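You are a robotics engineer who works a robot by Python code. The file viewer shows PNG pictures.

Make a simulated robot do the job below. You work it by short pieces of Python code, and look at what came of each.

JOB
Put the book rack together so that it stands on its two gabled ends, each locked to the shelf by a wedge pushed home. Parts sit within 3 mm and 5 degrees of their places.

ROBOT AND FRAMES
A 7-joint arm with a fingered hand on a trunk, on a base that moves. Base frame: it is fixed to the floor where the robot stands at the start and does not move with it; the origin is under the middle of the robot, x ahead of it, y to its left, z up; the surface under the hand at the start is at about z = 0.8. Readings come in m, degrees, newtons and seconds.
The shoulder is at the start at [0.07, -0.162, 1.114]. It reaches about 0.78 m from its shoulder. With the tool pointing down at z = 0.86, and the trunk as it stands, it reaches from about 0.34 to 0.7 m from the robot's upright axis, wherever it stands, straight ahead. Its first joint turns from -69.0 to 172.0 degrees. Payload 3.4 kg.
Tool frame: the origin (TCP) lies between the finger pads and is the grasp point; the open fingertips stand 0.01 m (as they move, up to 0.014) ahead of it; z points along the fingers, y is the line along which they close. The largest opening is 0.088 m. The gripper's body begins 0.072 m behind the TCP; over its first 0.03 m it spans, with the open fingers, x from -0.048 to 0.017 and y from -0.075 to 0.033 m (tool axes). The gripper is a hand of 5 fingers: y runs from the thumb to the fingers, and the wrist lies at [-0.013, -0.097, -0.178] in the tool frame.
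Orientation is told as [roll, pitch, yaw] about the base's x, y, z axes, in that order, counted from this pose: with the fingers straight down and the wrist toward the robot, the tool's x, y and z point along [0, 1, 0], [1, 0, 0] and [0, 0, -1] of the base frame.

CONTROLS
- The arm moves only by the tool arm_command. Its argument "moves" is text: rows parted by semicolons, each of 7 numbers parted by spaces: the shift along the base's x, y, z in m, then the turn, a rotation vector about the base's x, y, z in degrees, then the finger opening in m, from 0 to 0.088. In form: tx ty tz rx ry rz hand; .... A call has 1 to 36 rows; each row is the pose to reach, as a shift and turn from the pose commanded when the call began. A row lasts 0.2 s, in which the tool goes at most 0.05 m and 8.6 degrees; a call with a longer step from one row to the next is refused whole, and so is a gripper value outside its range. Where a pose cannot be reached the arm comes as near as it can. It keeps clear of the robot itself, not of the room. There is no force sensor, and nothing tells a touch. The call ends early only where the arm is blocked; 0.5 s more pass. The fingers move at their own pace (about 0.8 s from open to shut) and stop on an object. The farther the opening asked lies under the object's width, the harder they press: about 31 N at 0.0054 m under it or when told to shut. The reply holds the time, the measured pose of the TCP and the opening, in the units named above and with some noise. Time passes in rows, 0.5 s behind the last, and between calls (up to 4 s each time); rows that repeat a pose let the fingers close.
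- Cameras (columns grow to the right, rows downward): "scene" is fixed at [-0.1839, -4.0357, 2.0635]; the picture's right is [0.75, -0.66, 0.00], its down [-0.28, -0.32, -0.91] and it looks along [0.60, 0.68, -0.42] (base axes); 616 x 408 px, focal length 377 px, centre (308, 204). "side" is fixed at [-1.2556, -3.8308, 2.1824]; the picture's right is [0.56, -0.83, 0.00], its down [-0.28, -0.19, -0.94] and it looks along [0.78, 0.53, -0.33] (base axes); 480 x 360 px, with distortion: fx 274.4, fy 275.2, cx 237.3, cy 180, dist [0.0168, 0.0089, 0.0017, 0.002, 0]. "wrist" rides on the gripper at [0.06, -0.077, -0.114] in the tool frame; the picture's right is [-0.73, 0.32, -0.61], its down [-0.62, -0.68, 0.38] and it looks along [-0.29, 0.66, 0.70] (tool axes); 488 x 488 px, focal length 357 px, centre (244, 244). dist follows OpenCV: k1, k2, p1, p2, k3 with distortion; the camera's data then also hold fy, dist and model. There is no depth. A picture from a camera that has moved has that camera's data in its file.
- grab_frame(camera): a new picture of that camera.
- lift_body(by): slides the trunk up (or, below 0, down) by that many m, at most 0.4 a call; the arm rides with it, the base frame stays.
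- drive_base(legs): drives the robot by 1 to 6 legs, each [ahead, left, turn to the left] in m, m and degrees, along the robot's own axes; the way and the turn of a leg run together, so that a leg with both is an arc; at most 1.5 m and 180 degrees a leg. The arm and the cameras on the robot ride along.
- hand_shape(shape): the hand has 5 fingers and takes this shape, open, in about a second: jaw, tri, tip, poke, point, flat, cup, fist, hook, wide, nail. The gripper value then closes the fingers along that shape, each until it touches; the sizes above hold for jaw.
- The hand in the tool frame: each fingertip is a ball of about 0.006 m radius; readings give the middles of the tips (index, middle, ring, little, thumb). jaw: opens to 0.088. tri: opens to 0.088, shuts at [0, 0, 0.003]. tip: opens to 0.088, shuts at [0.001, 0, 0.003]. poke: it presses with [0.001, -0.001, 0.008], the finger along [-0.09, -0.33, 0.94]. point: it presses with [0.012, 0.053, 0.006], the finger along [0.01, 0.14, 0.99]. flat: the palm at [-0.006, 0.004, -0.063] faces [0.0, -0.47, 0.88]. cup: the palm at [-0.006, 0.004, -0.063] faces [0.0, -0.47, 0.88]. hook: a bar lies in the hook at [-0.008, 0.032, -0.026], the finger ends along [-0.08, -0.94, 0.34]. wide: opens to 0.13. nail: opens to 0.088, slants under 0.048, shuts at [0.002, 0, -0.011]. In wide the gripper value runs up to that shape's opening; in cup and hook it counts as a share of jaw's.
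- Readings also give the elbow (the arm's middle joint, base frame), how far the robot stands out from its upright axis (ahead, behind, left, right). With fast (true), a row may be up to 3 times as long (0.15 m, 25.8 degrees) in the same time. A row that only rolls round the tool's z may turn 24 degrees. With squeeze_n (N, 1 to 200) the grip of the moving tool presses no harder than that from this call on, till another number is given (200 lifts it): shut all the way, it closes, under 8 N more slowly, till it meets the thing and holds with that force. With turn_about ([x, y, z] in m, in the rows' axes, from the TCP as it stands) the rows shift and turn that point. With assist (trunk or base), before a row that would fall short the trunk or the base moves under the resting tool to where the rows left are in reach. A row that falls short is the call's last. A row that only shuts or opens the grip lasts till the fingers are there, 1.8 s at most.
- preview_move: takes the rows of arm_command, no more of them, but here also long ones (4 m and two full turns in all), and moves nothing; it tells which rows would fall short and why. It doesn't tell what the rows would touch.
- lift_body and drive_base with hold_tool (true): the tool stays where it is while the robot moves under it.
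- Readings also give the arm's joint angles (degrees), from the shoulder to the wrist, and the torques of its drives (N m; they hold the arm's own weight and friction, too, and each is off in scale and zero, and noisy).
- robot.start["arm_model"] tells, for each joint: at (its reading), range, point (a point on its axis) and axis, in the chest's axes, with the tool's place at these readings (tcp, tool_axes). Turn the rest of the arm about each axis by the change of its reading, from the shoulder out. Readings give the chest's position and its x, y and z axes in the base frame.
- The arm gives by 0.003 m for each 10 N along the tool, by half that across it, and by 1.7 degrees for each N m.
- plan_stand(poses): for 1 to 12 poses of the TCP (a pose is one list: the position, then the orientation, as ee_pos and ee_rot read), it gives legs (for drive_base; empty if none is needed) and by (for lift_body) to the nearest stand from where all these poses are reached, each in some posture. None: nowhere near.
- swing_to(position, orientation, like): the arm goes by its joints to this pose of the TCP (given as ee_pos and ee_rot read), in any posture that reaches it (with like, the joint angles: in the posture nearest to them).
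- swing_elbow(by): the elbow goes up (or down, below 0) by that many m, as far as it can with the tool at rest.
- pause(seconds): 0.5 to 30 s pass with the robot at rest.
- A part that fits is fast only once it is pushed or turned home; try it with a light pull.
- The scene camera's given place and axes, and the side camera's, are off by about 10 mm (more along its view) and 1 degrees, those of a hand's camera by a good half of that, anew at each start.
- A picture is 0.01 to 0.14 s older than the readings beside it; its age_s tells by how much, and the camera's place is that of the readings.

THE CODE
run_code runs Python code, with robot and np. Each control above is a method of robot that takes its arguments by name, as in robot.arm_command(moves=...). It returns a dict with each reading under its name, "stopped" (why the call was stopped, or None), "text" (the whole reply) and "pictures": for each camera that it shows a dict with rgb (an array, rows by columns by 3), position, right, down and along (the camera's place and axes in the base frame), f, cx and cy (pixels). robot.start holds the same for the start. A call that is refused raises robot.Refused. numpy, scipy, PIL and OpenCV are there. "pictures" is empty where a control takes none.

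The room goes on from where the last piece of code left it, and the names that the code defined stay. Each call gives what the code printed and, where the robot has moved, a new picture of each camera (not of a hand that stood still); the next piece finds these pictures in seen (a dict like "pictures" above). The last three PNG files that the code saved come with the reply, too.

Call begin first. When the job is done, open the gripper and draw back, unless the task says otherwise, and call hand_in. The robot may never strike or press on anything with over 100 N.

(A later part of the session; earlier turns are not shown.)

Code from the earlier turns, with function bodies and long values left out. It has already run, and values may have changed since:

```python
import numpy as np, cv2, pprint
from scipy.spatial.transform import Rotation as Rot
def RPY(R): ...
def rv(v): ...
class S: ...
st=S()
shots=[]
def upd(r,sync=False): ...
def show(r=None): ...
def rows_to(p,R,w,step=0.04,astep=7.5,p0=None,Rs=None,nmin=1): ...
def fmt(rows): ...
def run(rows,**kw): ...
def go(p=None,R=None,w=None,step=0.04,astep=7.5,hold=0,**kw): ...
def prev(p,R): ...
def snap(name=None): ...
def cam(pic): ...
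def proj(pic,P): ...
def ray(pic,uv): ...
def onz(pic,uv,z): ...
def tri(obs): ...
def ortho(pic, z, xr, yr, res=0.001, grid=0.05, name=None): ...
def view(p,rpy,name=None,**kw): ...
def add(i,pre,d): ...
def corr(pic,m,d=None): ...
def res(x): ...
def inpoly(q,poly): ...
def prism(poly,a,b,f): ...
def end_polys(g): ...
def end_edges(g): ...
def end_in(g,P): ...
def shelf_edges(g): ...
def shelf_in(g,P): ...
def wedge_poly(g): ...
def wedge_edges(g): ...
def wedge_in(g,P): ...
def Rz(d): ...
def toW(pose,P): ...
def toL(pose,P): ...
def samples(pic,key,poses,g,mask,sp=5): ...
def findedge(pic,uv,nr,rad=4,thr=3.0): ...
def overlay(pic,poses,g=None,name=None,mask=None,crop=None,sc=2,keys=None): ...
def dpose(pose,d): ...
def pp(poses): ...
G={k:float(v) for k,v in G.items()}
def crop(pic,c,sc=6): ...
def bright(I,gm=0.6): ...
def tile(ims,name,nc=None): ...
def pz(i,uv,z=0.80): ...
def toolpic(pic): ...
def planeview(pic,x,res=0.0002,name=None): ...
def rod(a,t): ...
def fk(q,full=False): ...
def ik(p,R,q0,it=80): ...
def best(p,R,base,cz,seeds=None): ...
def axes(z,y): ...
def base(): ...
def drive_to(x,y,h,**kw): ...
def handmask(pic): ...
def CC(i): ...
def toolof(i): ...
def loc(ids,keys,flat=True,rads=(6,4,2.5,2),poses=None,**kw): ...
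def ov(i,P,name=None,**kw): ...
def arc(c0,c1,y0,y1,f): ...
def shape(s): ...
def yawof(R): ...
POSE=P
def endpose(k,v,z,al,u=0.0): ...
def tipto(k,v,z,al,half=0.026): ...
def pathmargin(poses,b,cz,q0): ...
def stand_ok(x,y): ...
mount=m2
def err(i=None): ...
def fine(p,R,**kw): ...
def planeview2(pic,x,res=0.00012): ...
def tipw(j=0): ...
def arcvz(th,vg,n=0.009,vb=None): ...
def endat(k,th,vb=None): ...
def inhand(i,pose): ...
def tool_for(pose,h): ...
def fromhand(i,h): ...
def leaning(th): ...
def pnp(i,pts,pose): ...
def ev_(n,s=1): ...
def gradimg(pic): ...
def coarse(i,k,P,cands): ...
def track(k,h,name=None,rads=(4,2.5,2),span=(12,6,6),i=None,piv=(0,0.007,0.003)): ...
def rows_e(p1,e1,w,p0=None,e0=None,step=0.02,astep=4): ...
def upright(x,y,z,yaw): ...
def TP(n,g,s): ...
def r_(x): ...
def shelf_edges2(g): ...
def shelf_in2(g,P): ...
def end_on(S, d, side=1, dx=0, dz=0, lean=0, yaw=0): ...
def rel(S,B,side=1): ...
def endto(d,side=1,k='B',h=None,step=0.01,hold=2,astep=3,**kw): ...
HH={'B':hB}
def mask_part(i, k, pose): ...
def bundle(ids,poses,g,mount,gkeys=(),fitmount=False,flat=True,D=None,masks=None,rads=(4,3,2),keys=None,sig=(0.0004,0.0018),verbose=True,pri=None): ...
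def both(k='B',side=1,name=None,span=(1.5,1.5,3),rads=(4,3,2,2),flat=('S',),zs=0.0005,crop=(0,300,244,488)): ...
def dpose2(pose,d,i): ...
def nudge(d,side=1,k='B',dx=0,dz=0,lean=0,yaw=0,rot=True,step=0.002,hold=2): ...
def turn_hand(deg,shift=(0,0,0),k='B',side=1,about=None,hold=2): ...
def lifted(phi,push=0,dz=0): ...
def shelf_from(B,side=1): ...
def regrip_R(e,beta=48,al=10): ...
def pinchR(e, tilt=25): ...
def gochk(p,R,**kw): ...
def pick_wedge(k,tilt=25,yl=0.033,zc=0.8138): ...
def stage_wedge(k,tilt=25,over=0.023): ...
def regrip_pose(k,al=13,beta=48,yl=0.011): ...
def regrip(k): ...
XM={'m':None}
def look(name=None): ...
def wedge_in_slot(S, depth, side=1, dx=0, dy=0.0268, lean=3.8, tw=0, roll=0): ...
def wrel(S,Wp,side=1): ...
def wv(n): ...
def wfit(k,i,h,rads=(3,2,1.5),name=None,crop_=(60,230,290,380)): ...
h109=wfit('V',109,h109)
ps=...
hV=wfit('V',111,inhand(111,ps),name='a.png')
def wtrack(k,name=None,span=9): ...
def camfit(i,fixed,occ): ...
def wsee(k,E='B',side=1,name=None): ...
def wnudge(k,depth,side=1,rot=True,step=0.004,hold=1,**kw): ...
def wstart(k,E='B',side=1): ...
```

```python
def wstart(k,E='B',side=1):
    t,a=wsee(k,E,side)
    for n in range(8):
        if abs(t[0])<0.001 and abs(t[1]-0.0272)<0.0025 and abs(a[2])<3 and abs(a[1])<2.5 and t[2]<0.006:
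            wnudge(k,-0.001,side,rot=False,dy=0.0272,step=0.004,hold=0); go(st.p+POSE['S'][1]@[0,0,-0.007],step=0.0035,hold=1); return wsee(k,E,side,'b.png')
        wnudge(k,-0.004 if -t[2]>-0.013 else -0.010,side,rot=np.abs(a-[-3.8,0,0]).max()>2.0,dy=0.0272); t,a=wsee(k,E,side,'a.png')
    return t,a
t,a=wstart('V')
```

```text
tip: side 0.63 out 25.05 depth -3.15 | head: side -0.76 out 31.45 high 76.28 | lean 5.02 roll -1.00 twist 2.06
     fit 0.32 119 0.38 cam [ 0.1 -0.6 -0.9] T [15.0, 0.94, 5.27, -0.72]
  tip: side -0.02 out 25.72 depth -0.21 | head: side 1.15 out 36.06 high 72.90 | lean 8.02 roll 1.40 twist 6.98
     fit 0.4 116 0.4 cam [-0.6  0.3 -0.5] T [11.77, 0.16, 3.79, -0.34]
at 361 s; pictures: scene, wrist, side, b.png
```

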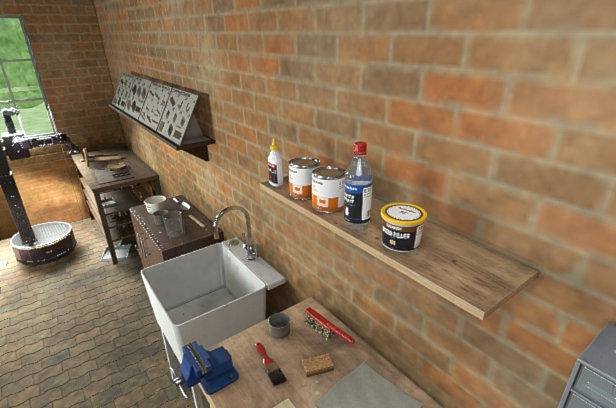

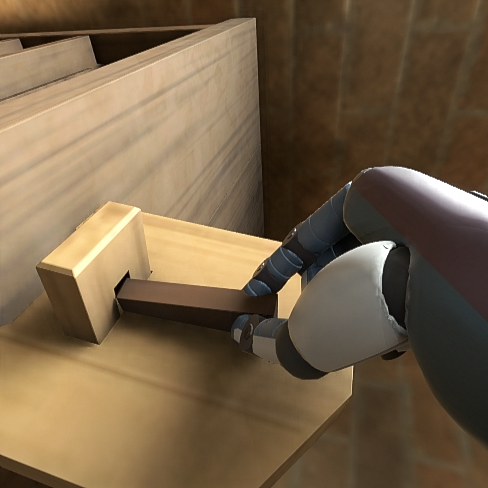

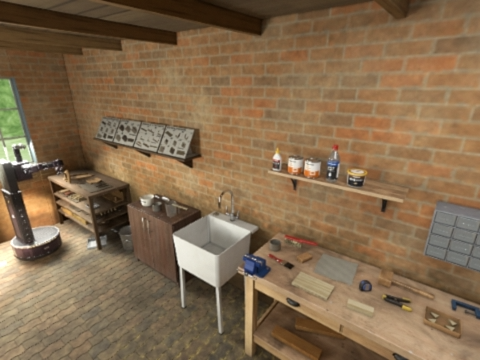

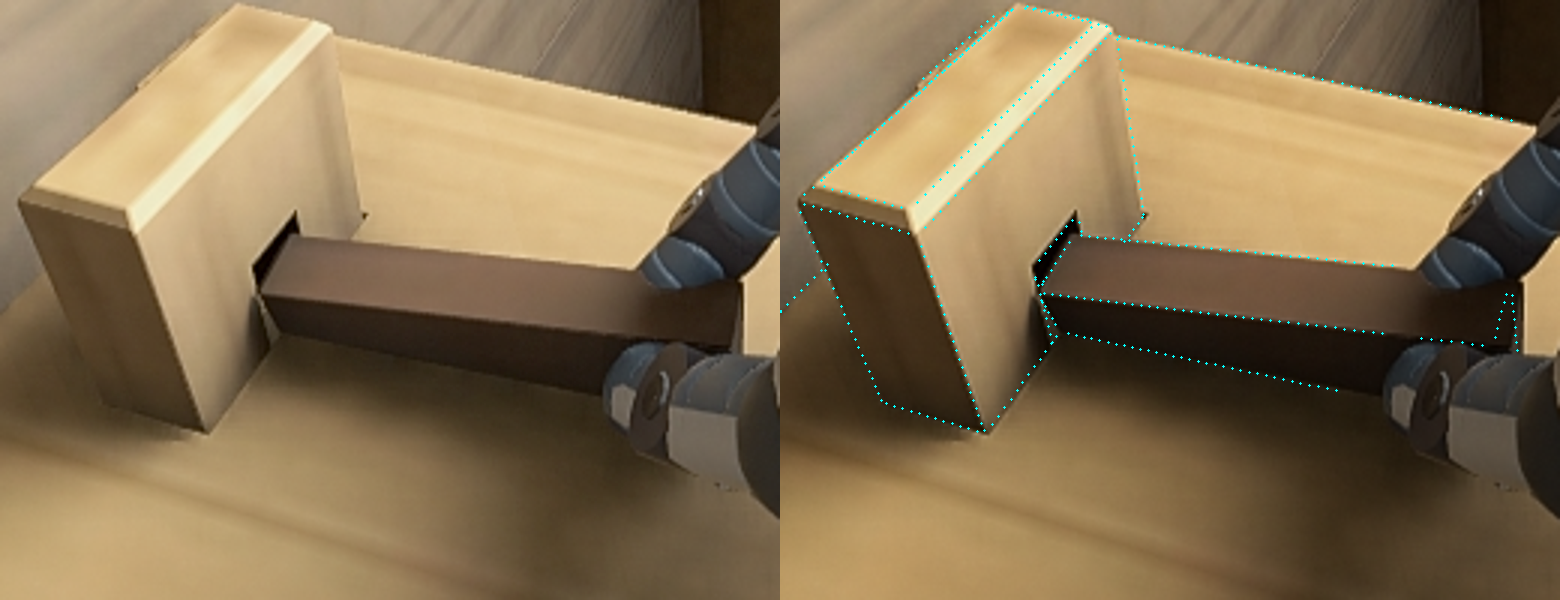

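```python
up=POSE['S'][1][:,2]
go(st.p+up*0.004,step=0.002,hold=1); t,a=wsee('V',name='a.png')
def wturn(k,side,da,shift=(0,0,0),hold=1):
    Q=POSE['S'][1]@Rz(0 if side==1 else 180); Rr=rv(Q@np.array(da,float)); c=toW(POSE[k],np.array([0,G['wL'],0]))
    return go(c+Rr@(st.p-c)+Q@np.array(shift,float),Rr@st.R,step=0.002,astep=1.5,hold=hold)
wturn('V',1,[0,-a[1],-a[2]]); t,a=wsee('V',name='b.png')
```

```text
tip: side 1.98 out 30.05 depth -1.78 | head: side -0.32 out 35.82 high 74.93 | lean 4.54 roll -1.75 twist 1.47
     fit 0.39 126 0.38 cam [-0.   0.2  0.2] T [14.66, 0.65, 5.3, -1.09]
  tip: side 2.63 out 30.00 depth -1.82 | head: side 1.38 out 34.79 high 75.06 | lean 3.74 roll -1.02 twist -1.03
     fit 0.36 125 0.39 cam [-0.6  0.2 -0.6] T [14.02, -0.22, 4.54, -0.89]
at 362 s; pictures: scene, wrist, side, a.png, b.png
```

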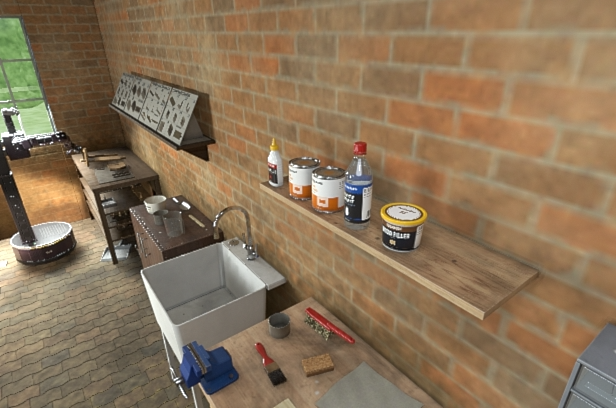

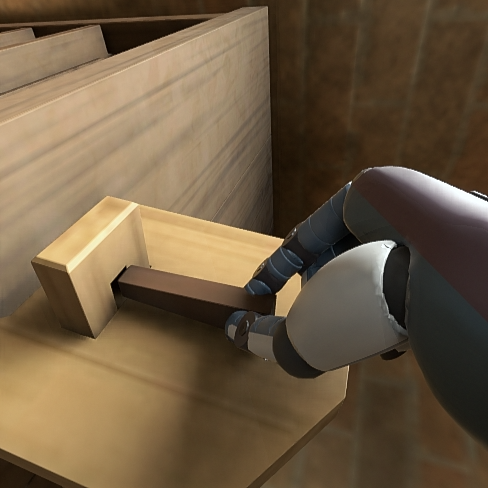

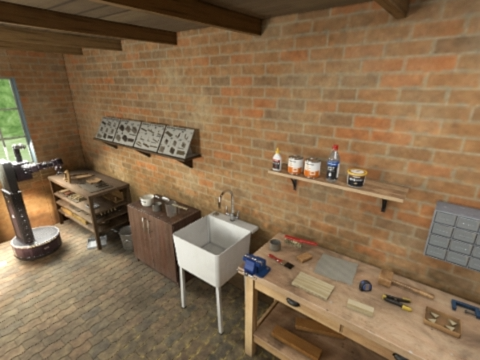

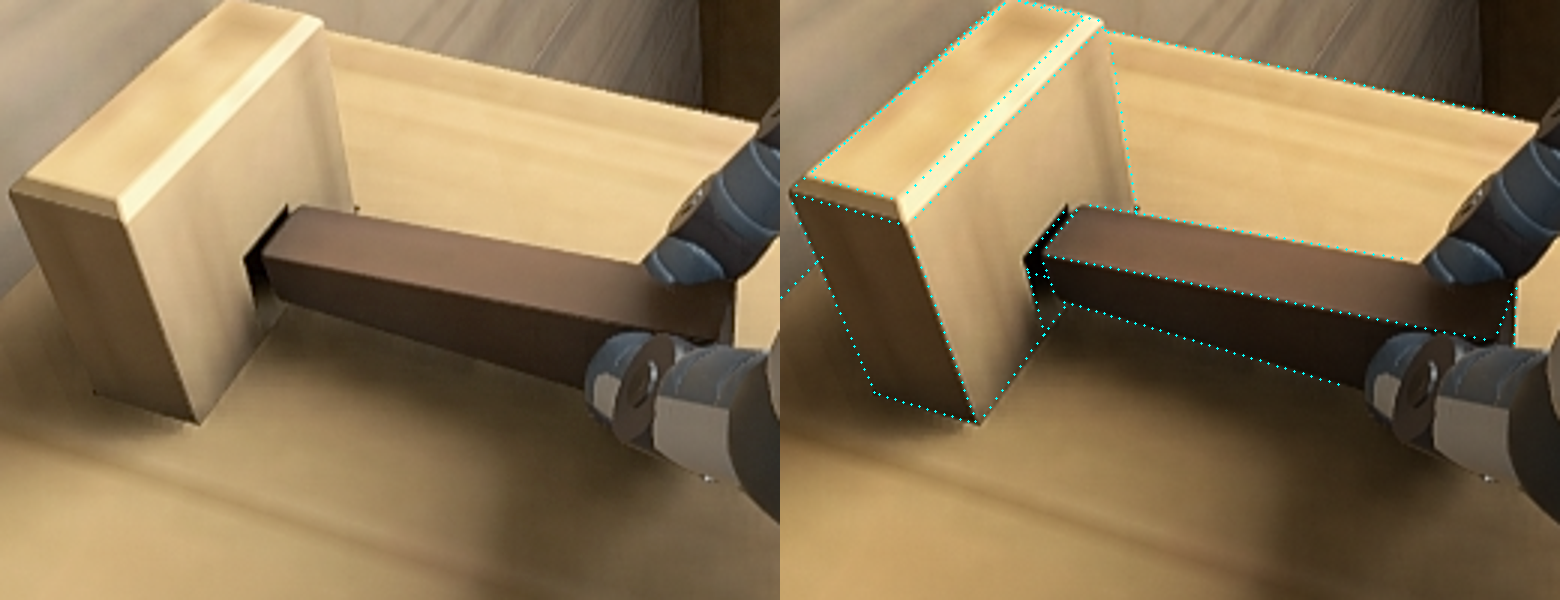

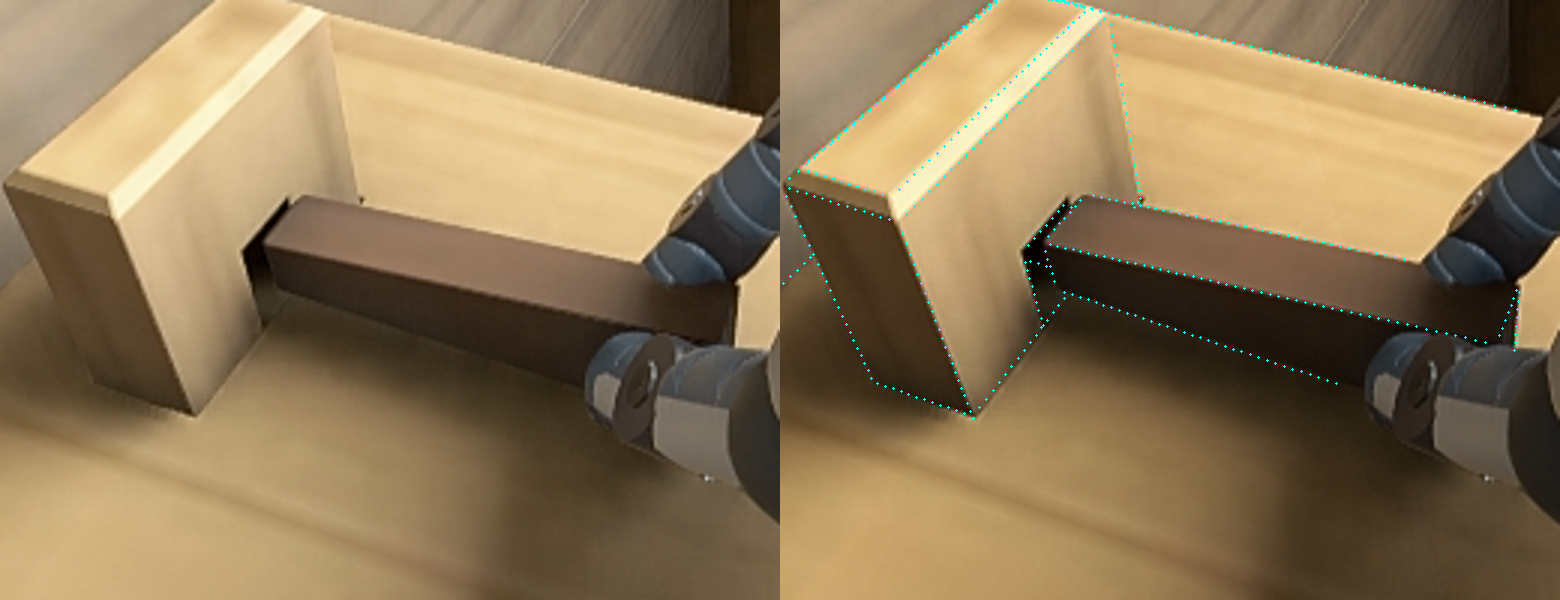

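```python
import inspect, time
up=POSE['S'][1][:,2]
go(st.p+up*0.002,step=0.002,hold=1)
t,a=wsee('V','B',1,'a.png')
print(st.last['text'])
print(G)
```

```text
tip: side 3.29 out 29.31 depth -3.61 | head: side 1.32 out 35.72 high 76.71 | lean 5.01 roll -1.59 twist -1.29
     fit 0.38 124 0.39 cam [-0.4 -0.3  0. ] T [14.78, 0.08, 5.21, -1.04]
time: 363.1
ee_pos: [0.4647, 0.2666, 0.9356]
ee_rot: [-44.3, -0.6, 92.4]
width: 0.0086
shape: tip
fingertips: [[0.0009, 0.0085, 0.0031], [-0.0077, -0.002, -0.0504], [-0.0217, -0.0039, -0.0551], [-0.0305, -0.0055, -0.0591], [0.0012, -0.0075, 0.0004]]
joint angles: [97.2, 16.5, -120.9, 99.7, 21.0, -26.5, 30.1]
joint torques: [14.78, 0.08, 5.21, -1.04, -0.17, 0.0, 0.0]
elbow: [0.2882, -0.0581, 1.1952]
joints allow a turn about the tool's z of: [110.0, -20.0]
trunk travel left (down, up): [-0.661, 0.279]
robot x, y, heading: [-0.0814, 0.1712, 0.0]
stands out: [0.562, 0.261, 0.261, 0.294]
chest position: [-0.0815, 0.1681, 1.1735]
chest axes: [[1.0, -0.0003, -0.001], [0.0003, 1.0, 0.001], [0.001, -0.001, 1.0]]
{'eW': 0.07485, 'eT': 0.01785, 'ef': 0.0446, 'eg': 0.0283, 'en': 0.018, 'eh': 0.135, 'eH': 0.175, 'et': 0.0139, 'mw': 0.0254, 'm0': 0.0446, 'm1': 0.0634, 'sL': 0.15, 'sW': 0.065, 'sT': 0.018, 'lw': 0.012, 'lh': 0.022, 'tw': 0.025, 'tl': 0.062, 'hw': 0.0064, 'h0': 0.0159, 'h1': 0.0356, 'h1b': 0.0334, 'tc': 0.002, 'wL': 0.0735, 'wT': 0.012, 'w0': 0.0105, 'w1': 0.02035, 'ws': 0.0}
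at 363 s; pictures: scene, wrist, side, a.png
```

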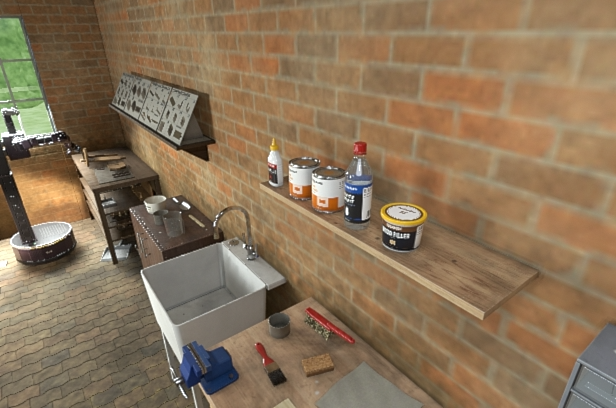

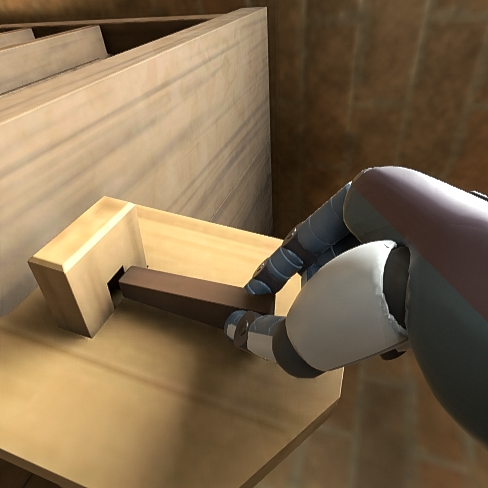

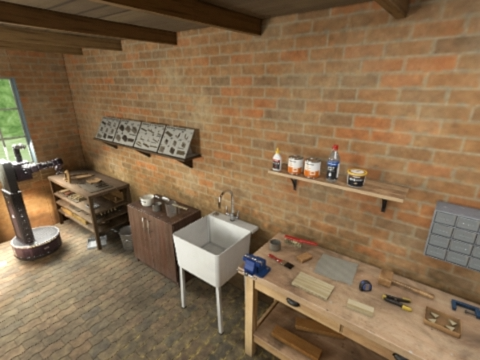

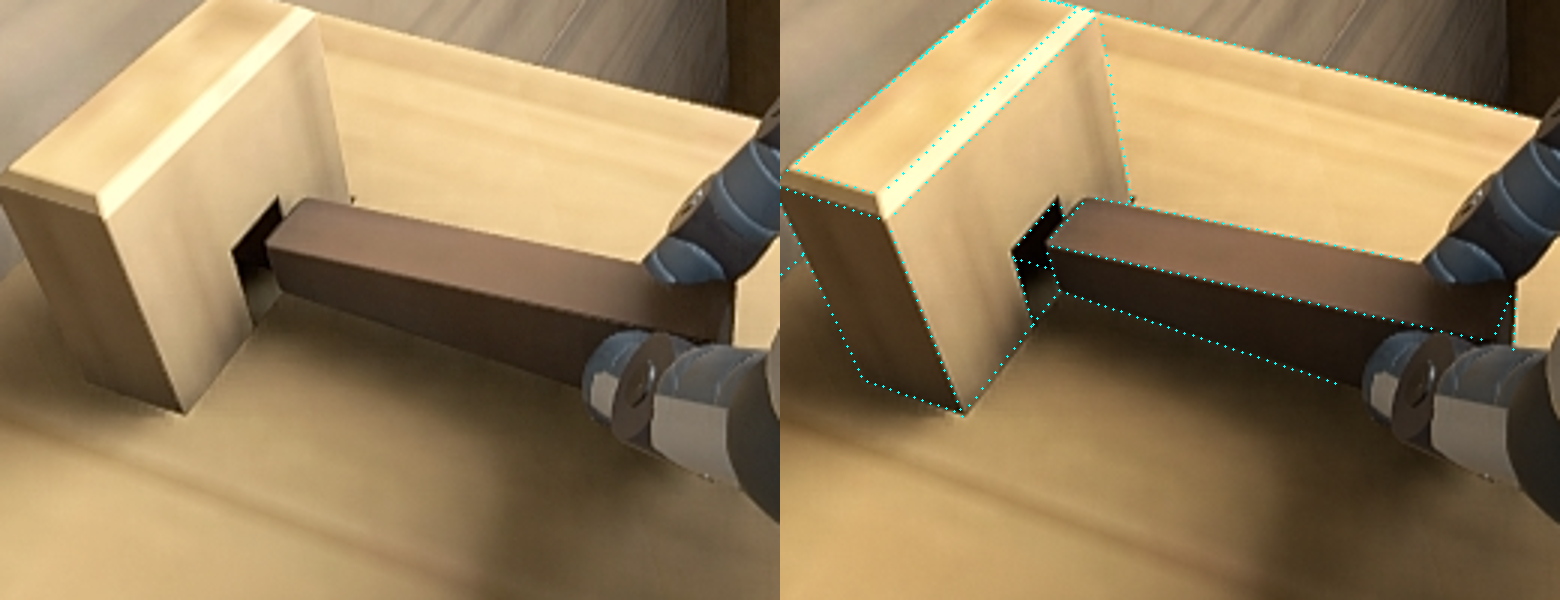

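```python
i=len(shots)-1
c=CC(i); 
Q=POSE['S'][1]; tip=toW(POSE['V'],np.array([0,G['wL'],0]))
print(type(c), Q.T@(tip-np.array(shots[i]['position'])))
wnudge('V',-0.002,1,rot=True,dy=0.0272,step=0.002)
t,a=wsee('V','B',1)
wnudge('V',-0.001,1,rot=False,dy=0.0272,step=0.002)
t,a=wsee('V','B',1,'a.png')
```

```text
<class 'dict'> [ 0.092 -0.125 -0.086]
  tip: side -2.69 out 30.29 depth -1.90 | head: side -0.14 out 32.04 high 75.22 | lean 1.42 roll 1.96 twist -2.20
     fit 0.35 109 0.41 cam [ 0.2 -0.5 -1.9] T [14.79, -0.09, 4.9, -1.59]
  tip: side 0.65 out 24.55 depth -1.13 | head: side 3.29 out 30.85 high 74.20 | lean 4.94 roll 2.05 twist -0.51
     fit 0.33 124 0.48 cam [-0.6 -0.6  0.5] T [14.55, -0.14, 4.74, -1.76]
at 365 s; pictures: scene, wrist, side, a.png
```

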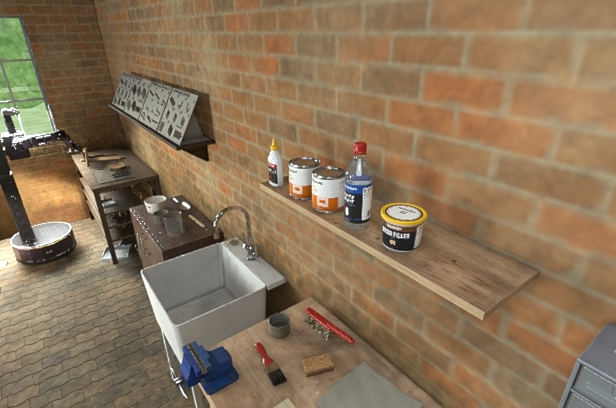

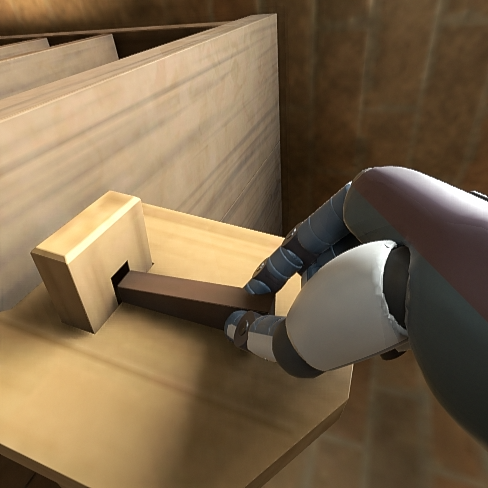

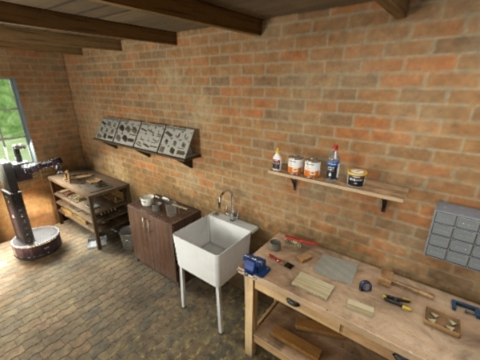

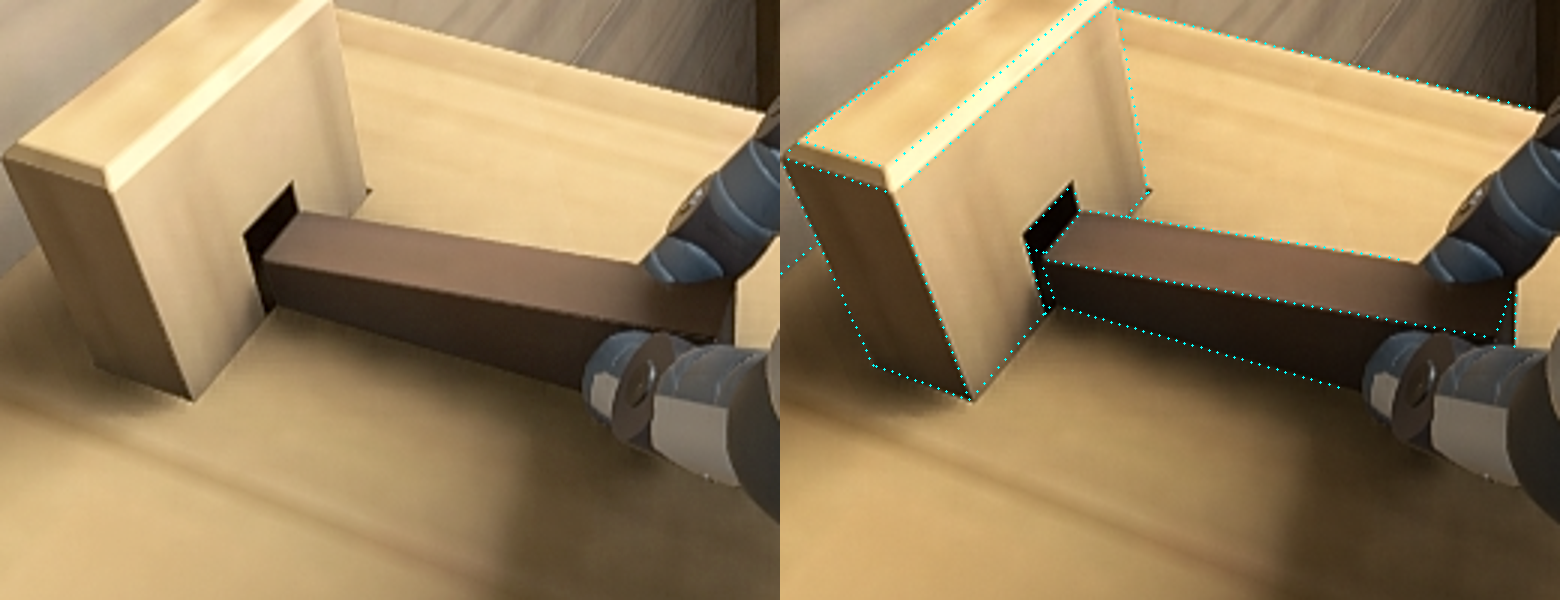

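```python
Q=POSE['S'][1]
go(st.p+Q@[-0.0006,0.0015,-0.0025],step=0.002,hold=1)
t,a=wsee('V','B',1,'a.png')
if -t[2]>0.0005:
    go(st.p+Q@[0,0,-0.003],step=0.002,hold=1)
    t,a=wsee('V','B',1,'b.png')
```

```text
tip: side -0.77 out 25.35 depth -0.18 | head: side 3.66 out 32.93 high 73.06 | lean 5.88 roll 3.58 twist 2.24
     fit 0.38 127 0.41 cam [-0.7 -0.4 -0.7] T [11.48, 0.95, 3.29, -0.26]
at 366 s; pictures: scene, wrist, side, a.png
```

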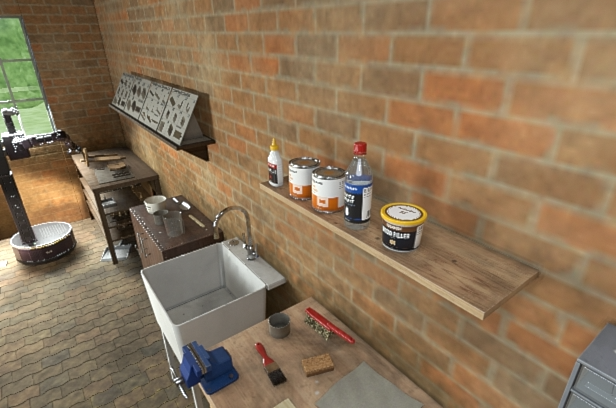

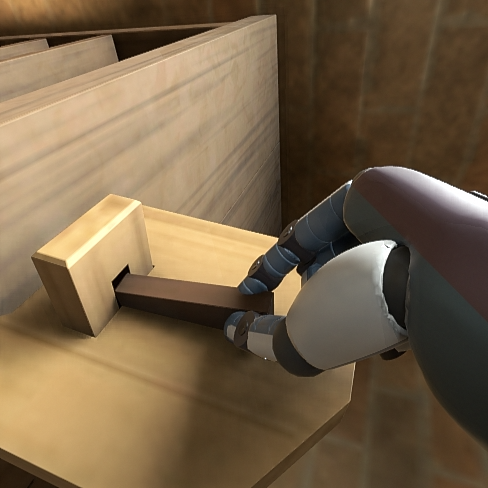

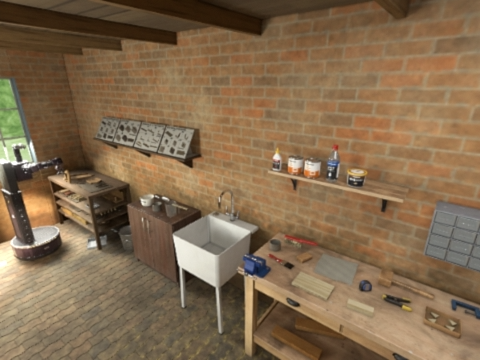

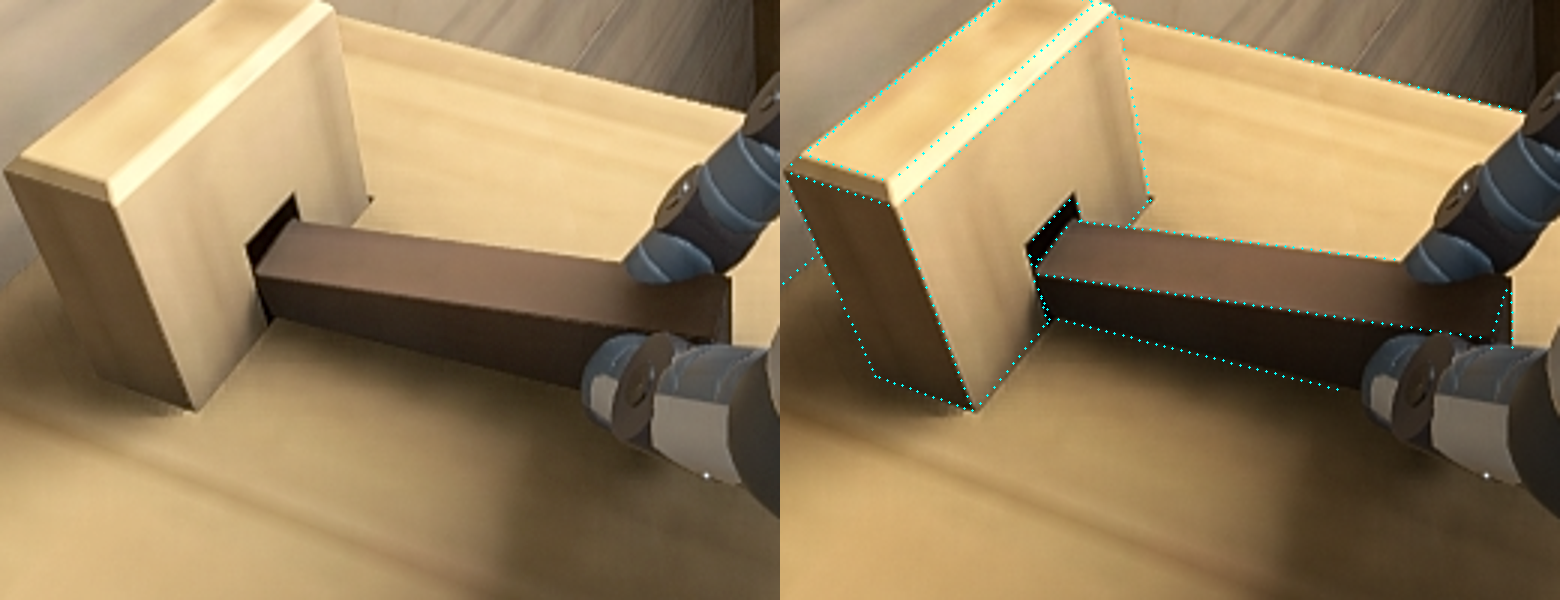

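```python
print(st.last['fingertips'])
wturn('V',1,[1.0,-3.0,-3.0],shift=(0.0007,0.0005,-0.001))
t,a=wsee('V','B',1,'a.png')
print(st.last['fingertips'])
i=len(shots)-1
tile([bright(crop(shots[i],(95,250,165,320),10),0.6)],'b.png')
```

```text
[[0.0032, 0.0079, 0.0026], [-0.0077, -0.002, -0.0504], [-0.0217, -0.0039, -0.0551], [-0.0305, -0.0055, -0.0591], [0.001, -0.0082, 0.0026]]
  tip: side -0.86 out 26.82 depth 2.66 | head: side -2.59 out 31.76 high 70.57 | lean 3.85 roll -1.45 twist -2.74
     fit 0.42 122 0.47 cam [-1.2 -0.4 -1.1] T [14.19, 0.42, 5.79, -0.7]
[[0.0016, 0.0071, 0.0033], [-0.0077, -0.002, -0.0504], [-0.0217, -0.0039, -0.0551], [-0.0305, -0.0055, -0.0591], [0.0012, -0.0092, 0.0018]]
at 367 s; pictures: scene, wrist, side, a.png, b.png
```

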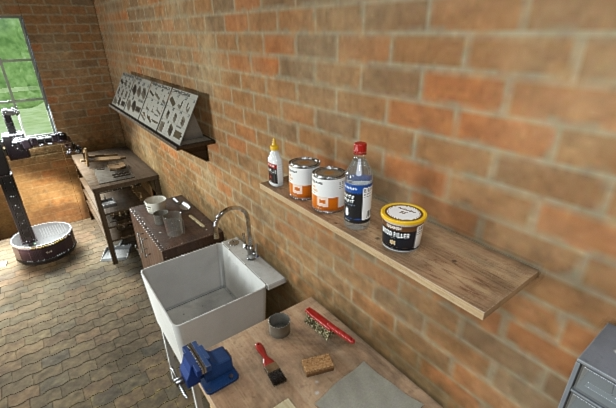

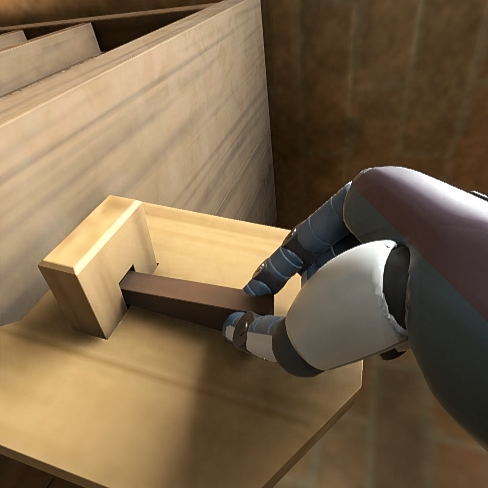

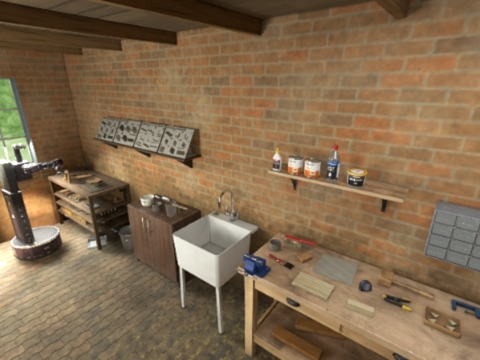

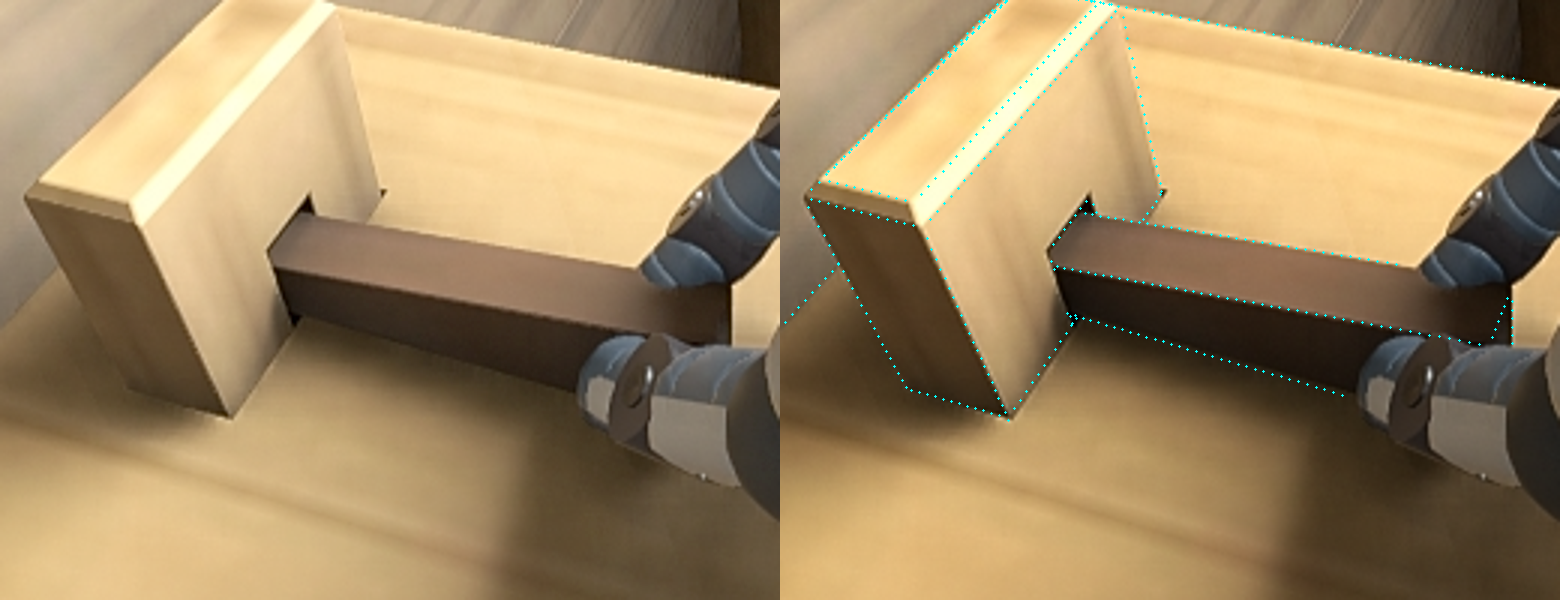

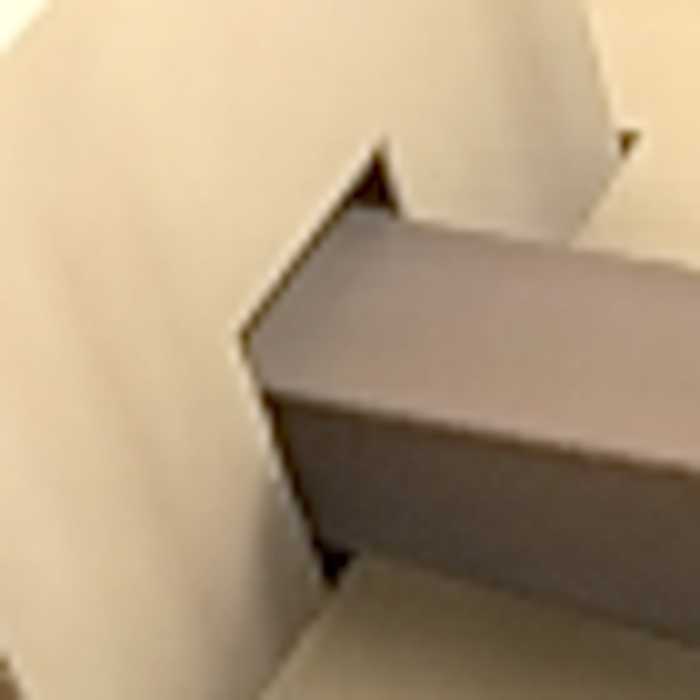

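```python
wturn('V',1,[0,1.2,1.5],shift=(0.0,-0.0005,-0.005))
t,a=wsee('V','B',1)
for n in range(2):
    d0=-t[2]
    go(st.p+Q@[0,-0.0007,-0.008],step=0.004,hold=0)
    t,a=wsee('V','B',1,'a.png')
    if -t[2]-d0<0.004: break
```

```text
tip: side 3.06 out 20.75 depth 6.59 | head: side -0.74 out 32.53 high 65.76 | lean 9.24 roll -3.05 twist -0.96
     fit 0.38 110 0.48 cam [-0.6  0.3 -0.2] T [14.02, 0.76, 5.61, -0.85]
  tip: side 9.23 out 13.27 depth 10.79 | head: side -2.98 out 34.64 high 58.36 | lean 16.99 roll -9.84 twist -0.72
     fit 0.52 90 0.49 cam [-0.9  0.1 -2.3] T [14.04, 1.03, 5.72, -1.31]
  tip: side 2.81 out 20.94 depth 23.54 | head: side -0.83 out 30.62 high 49.12 | lean 7.59 roll -2.92 twist -1.20
     fit 0.36 83 0.55 cam [-1.  -0.2 -1.5] T [14.44, 0.46, 5.28, -1.1]
at 370 s; pictures: scene, wrist, side, a.png
```

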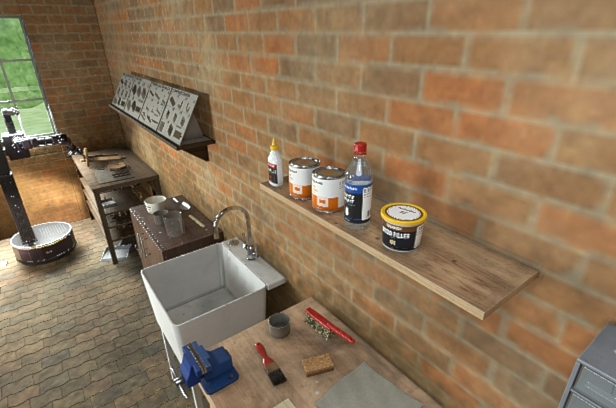

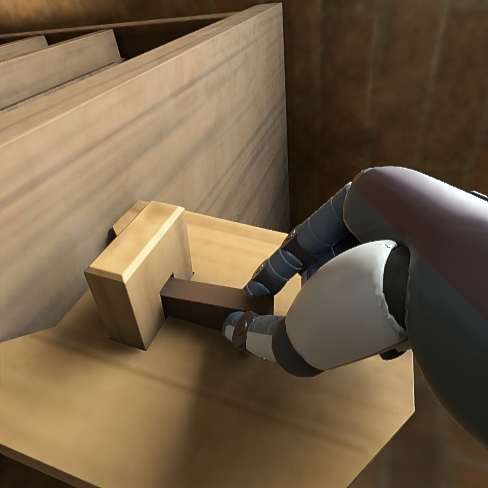

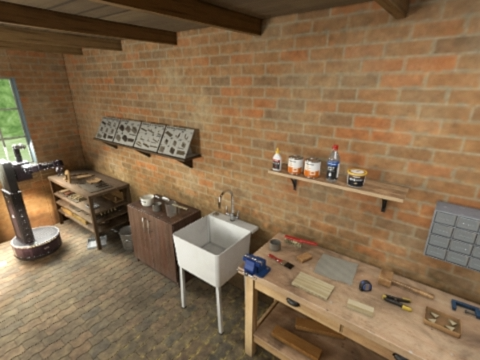

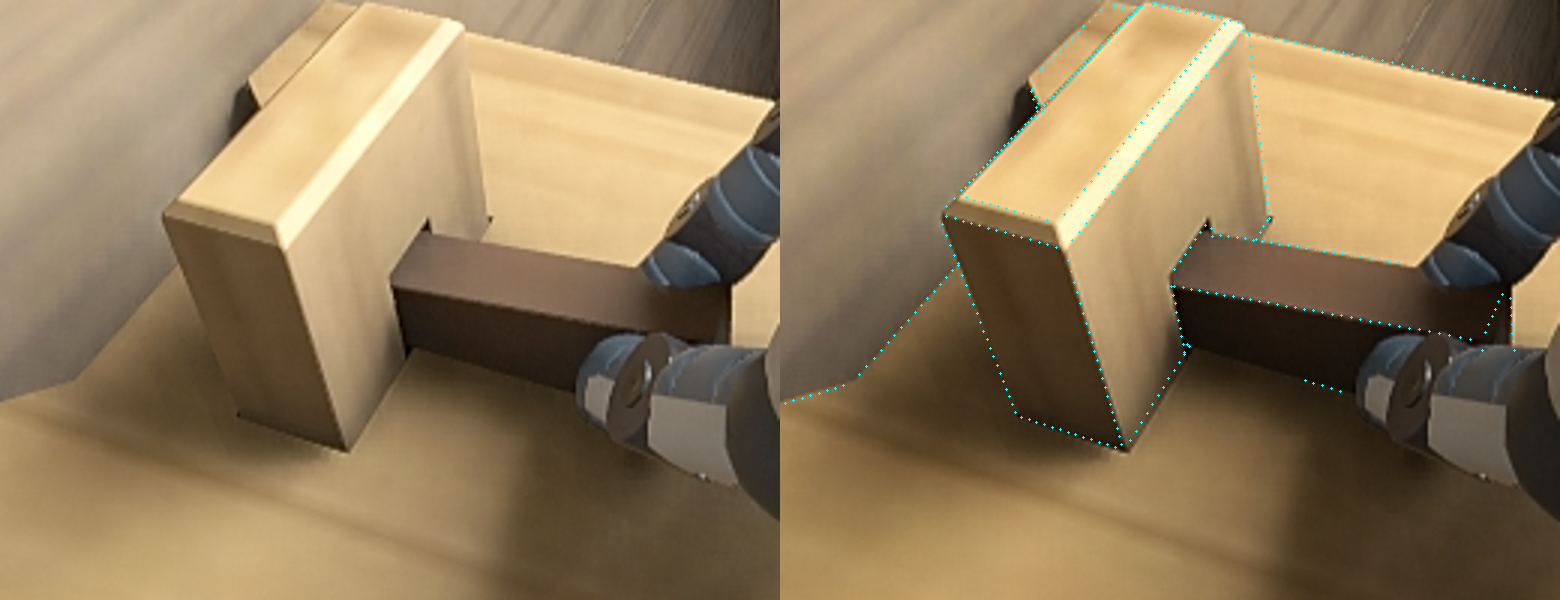

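```python
for n in range(3):
    go(st.p+Q@[0.0002,-0.0007,-0.008],step=0.004,hold=0)
    t,a=wsee('V','B',1,'a.png')
    print(st.last['fingertips'][0],st.last['fingertips'][4],err()[0].round(4))
```

```text
tip: side 12.03 out 9.96 depth 26.87 | head: side -3.76 out 33.85 high 40.72 | lean 19.13 roll -12.75 twist -0.57
     fit 0.51 66 0.56 cam [-1.9 -1.6 -0.6] T [13.98, 0.42, 5.45, -1.12]
[0.0009, 0.0074, 0.0028] [0.0012, -0.0092, 0.0018] [-0.0003 -0.0004  0.0014]
  tip: side 21.60 out 0.91 depth 27.70 | head: side -4.98 out 35.01 high 31.64 | lean 28.79 roll -21.79 twist 1.51
     fit 0.54 40 0.56 cam [-2.  -0.3 -1.3] T [13.9, 0.27, 5.41, -1.38]
[0.0009, 0.0074, 0.0028] [0.0012, -0.0092, 0.0018] [-0.0003 -0.0015  0.002 ]
  tip: side 26.98 out -6.37 depth 27.17 | head: side -4.74 out 35.04 high 24.51 | lean 36.80 roll -26.44 twist 3.28
     fit 0.49 34 0.55 cam [-1.4 -1.5 -0.6] T [10.99, 0.31, 3.46, -0.74]
[0.0009, 0.0074, 0.0028] [0.0003, -0.008, 0.0016] [-0.0014 -0.001   0.0041]
at 373 s; pictures: scene, wrist, side, a.png
```

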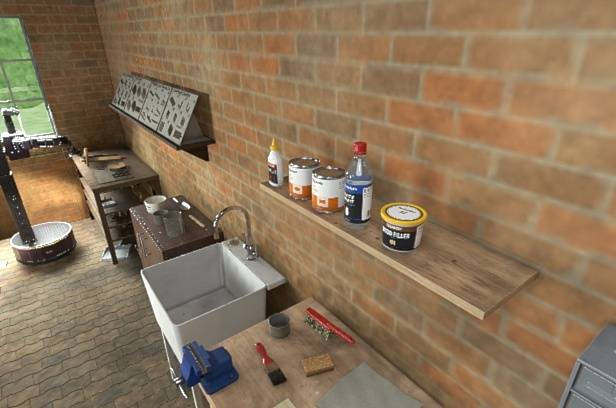

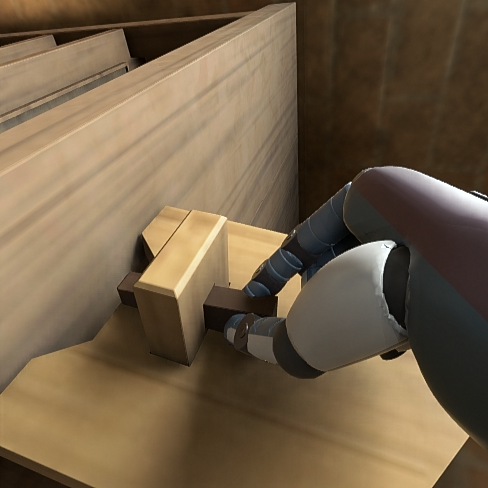

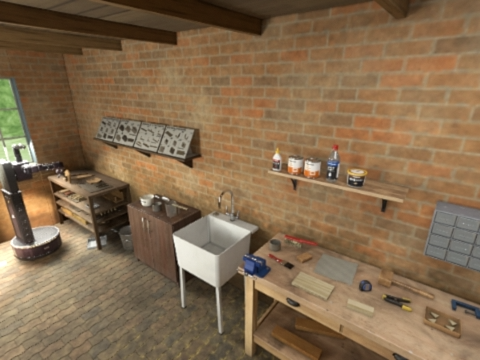

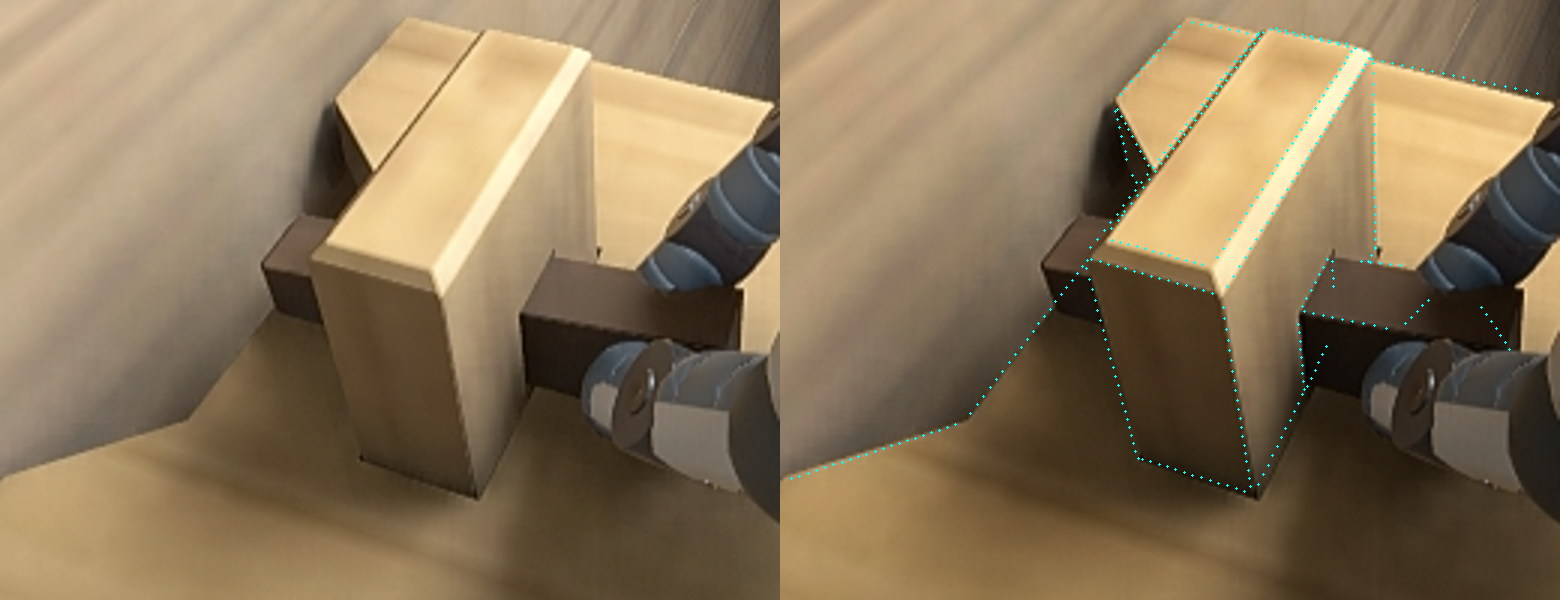

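```python
i=len(shots)-1
P={k:POSE[k] for k in 'SBV'}
cands=[wedge_in_slot(POSE['S'],d,1,dy=dy) for d in np.arange(0.035,0.06,0.0005) for dy in (0.023,0.0235,0.024,0.0245)]
P['V'],s=coarse(i,'V',P,cands)
POSE['V']=P['V']; wrel(POSE['S'],POSE['V'],1)
tile([bright(crop(shots[i],(90,200,310,400),3.5),0.7),ov(i,P,crop=(90,200,310,400),sc=3.5)],'a.png')
```

```text
  tip: side -0.00 out 23.63 depth 42.48 | head: side -0.05 out 28.52 high 30.89 | lean 3.80 roll -0.00 twist -0.00
at 373 s; pictures: a.png
```

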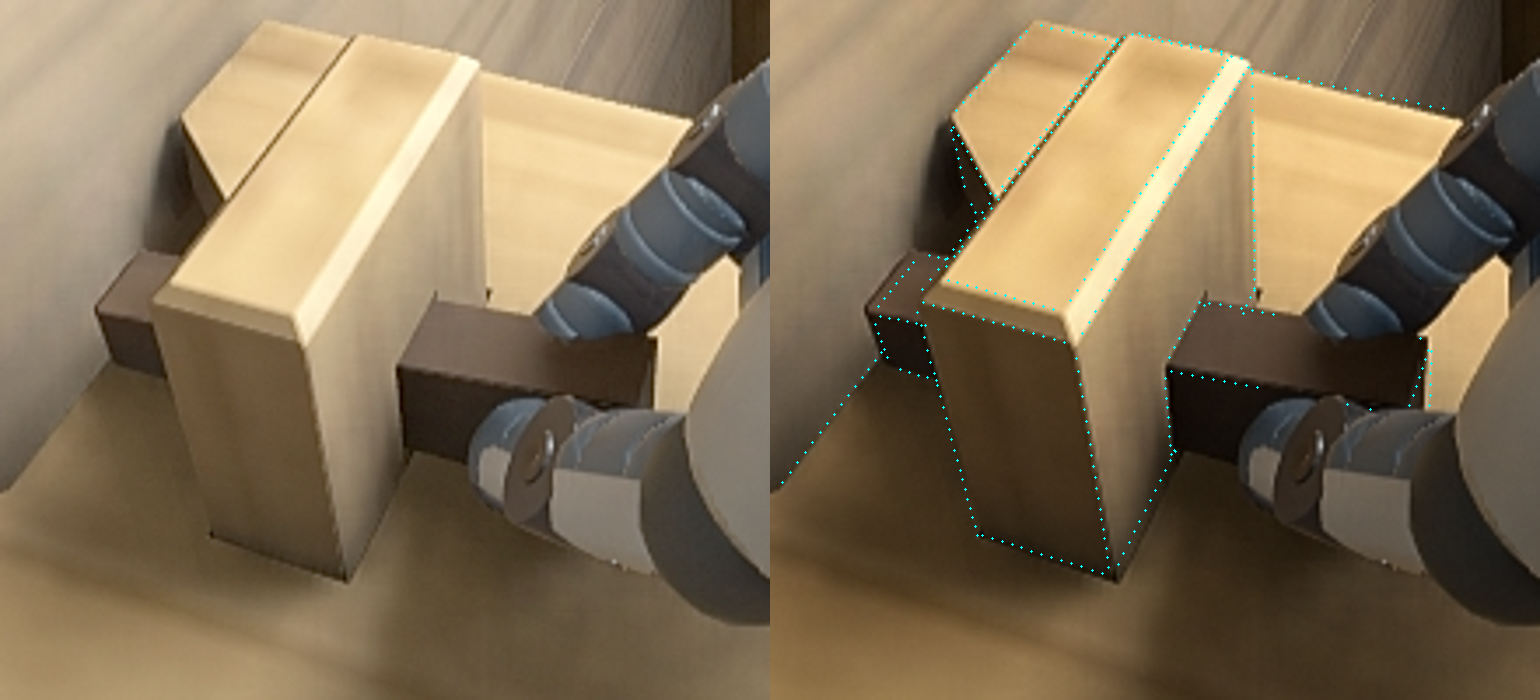

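```python
go(st.p+up*0.0015,step=0.002)
go(w=0.035,hold=2)
print(st.R.round(2))
go(st.p+up*0.03-st.R[:,2]*0.03,step=0.015,hold=1)
XM['m']=None
i=look(); 
P=loc([i],['S','B','V'],flat=False,rads=(5,3,2,1.5))
wrel(P['S'],P['V'],1); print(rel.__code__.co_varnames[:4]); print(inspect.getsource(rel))
tile([bright(crop(shots[i],(60,160,310,400),3),0.7),ov(i,{k:P[k] for k in 'SBV'},crop=(60,160,310,400),sc=3)],'a.png')
```

```text
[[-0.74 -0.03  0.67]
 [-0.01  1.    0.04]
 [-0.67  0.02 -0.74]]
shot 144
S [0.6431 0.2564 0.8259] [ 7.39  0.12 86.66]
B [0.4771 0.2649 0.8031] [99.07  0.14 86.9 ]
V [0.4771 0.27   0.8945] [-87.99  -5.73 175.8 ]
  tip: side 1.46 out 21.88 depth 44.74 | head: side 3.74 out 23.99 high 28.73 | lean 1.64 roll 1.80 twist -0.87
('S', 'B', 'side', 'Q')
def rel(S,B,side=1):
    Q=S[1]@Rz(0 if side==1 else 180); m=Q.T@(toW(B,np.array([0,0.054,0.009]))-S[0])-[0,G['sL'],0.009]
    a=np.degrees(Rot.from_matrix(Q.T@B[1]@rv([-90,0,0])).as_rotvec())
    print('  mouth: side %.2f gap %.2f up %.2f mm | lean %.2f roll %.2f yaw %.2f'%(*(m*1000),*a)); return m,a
at 376 s; pictures: scene, wrist, side, a.png
```

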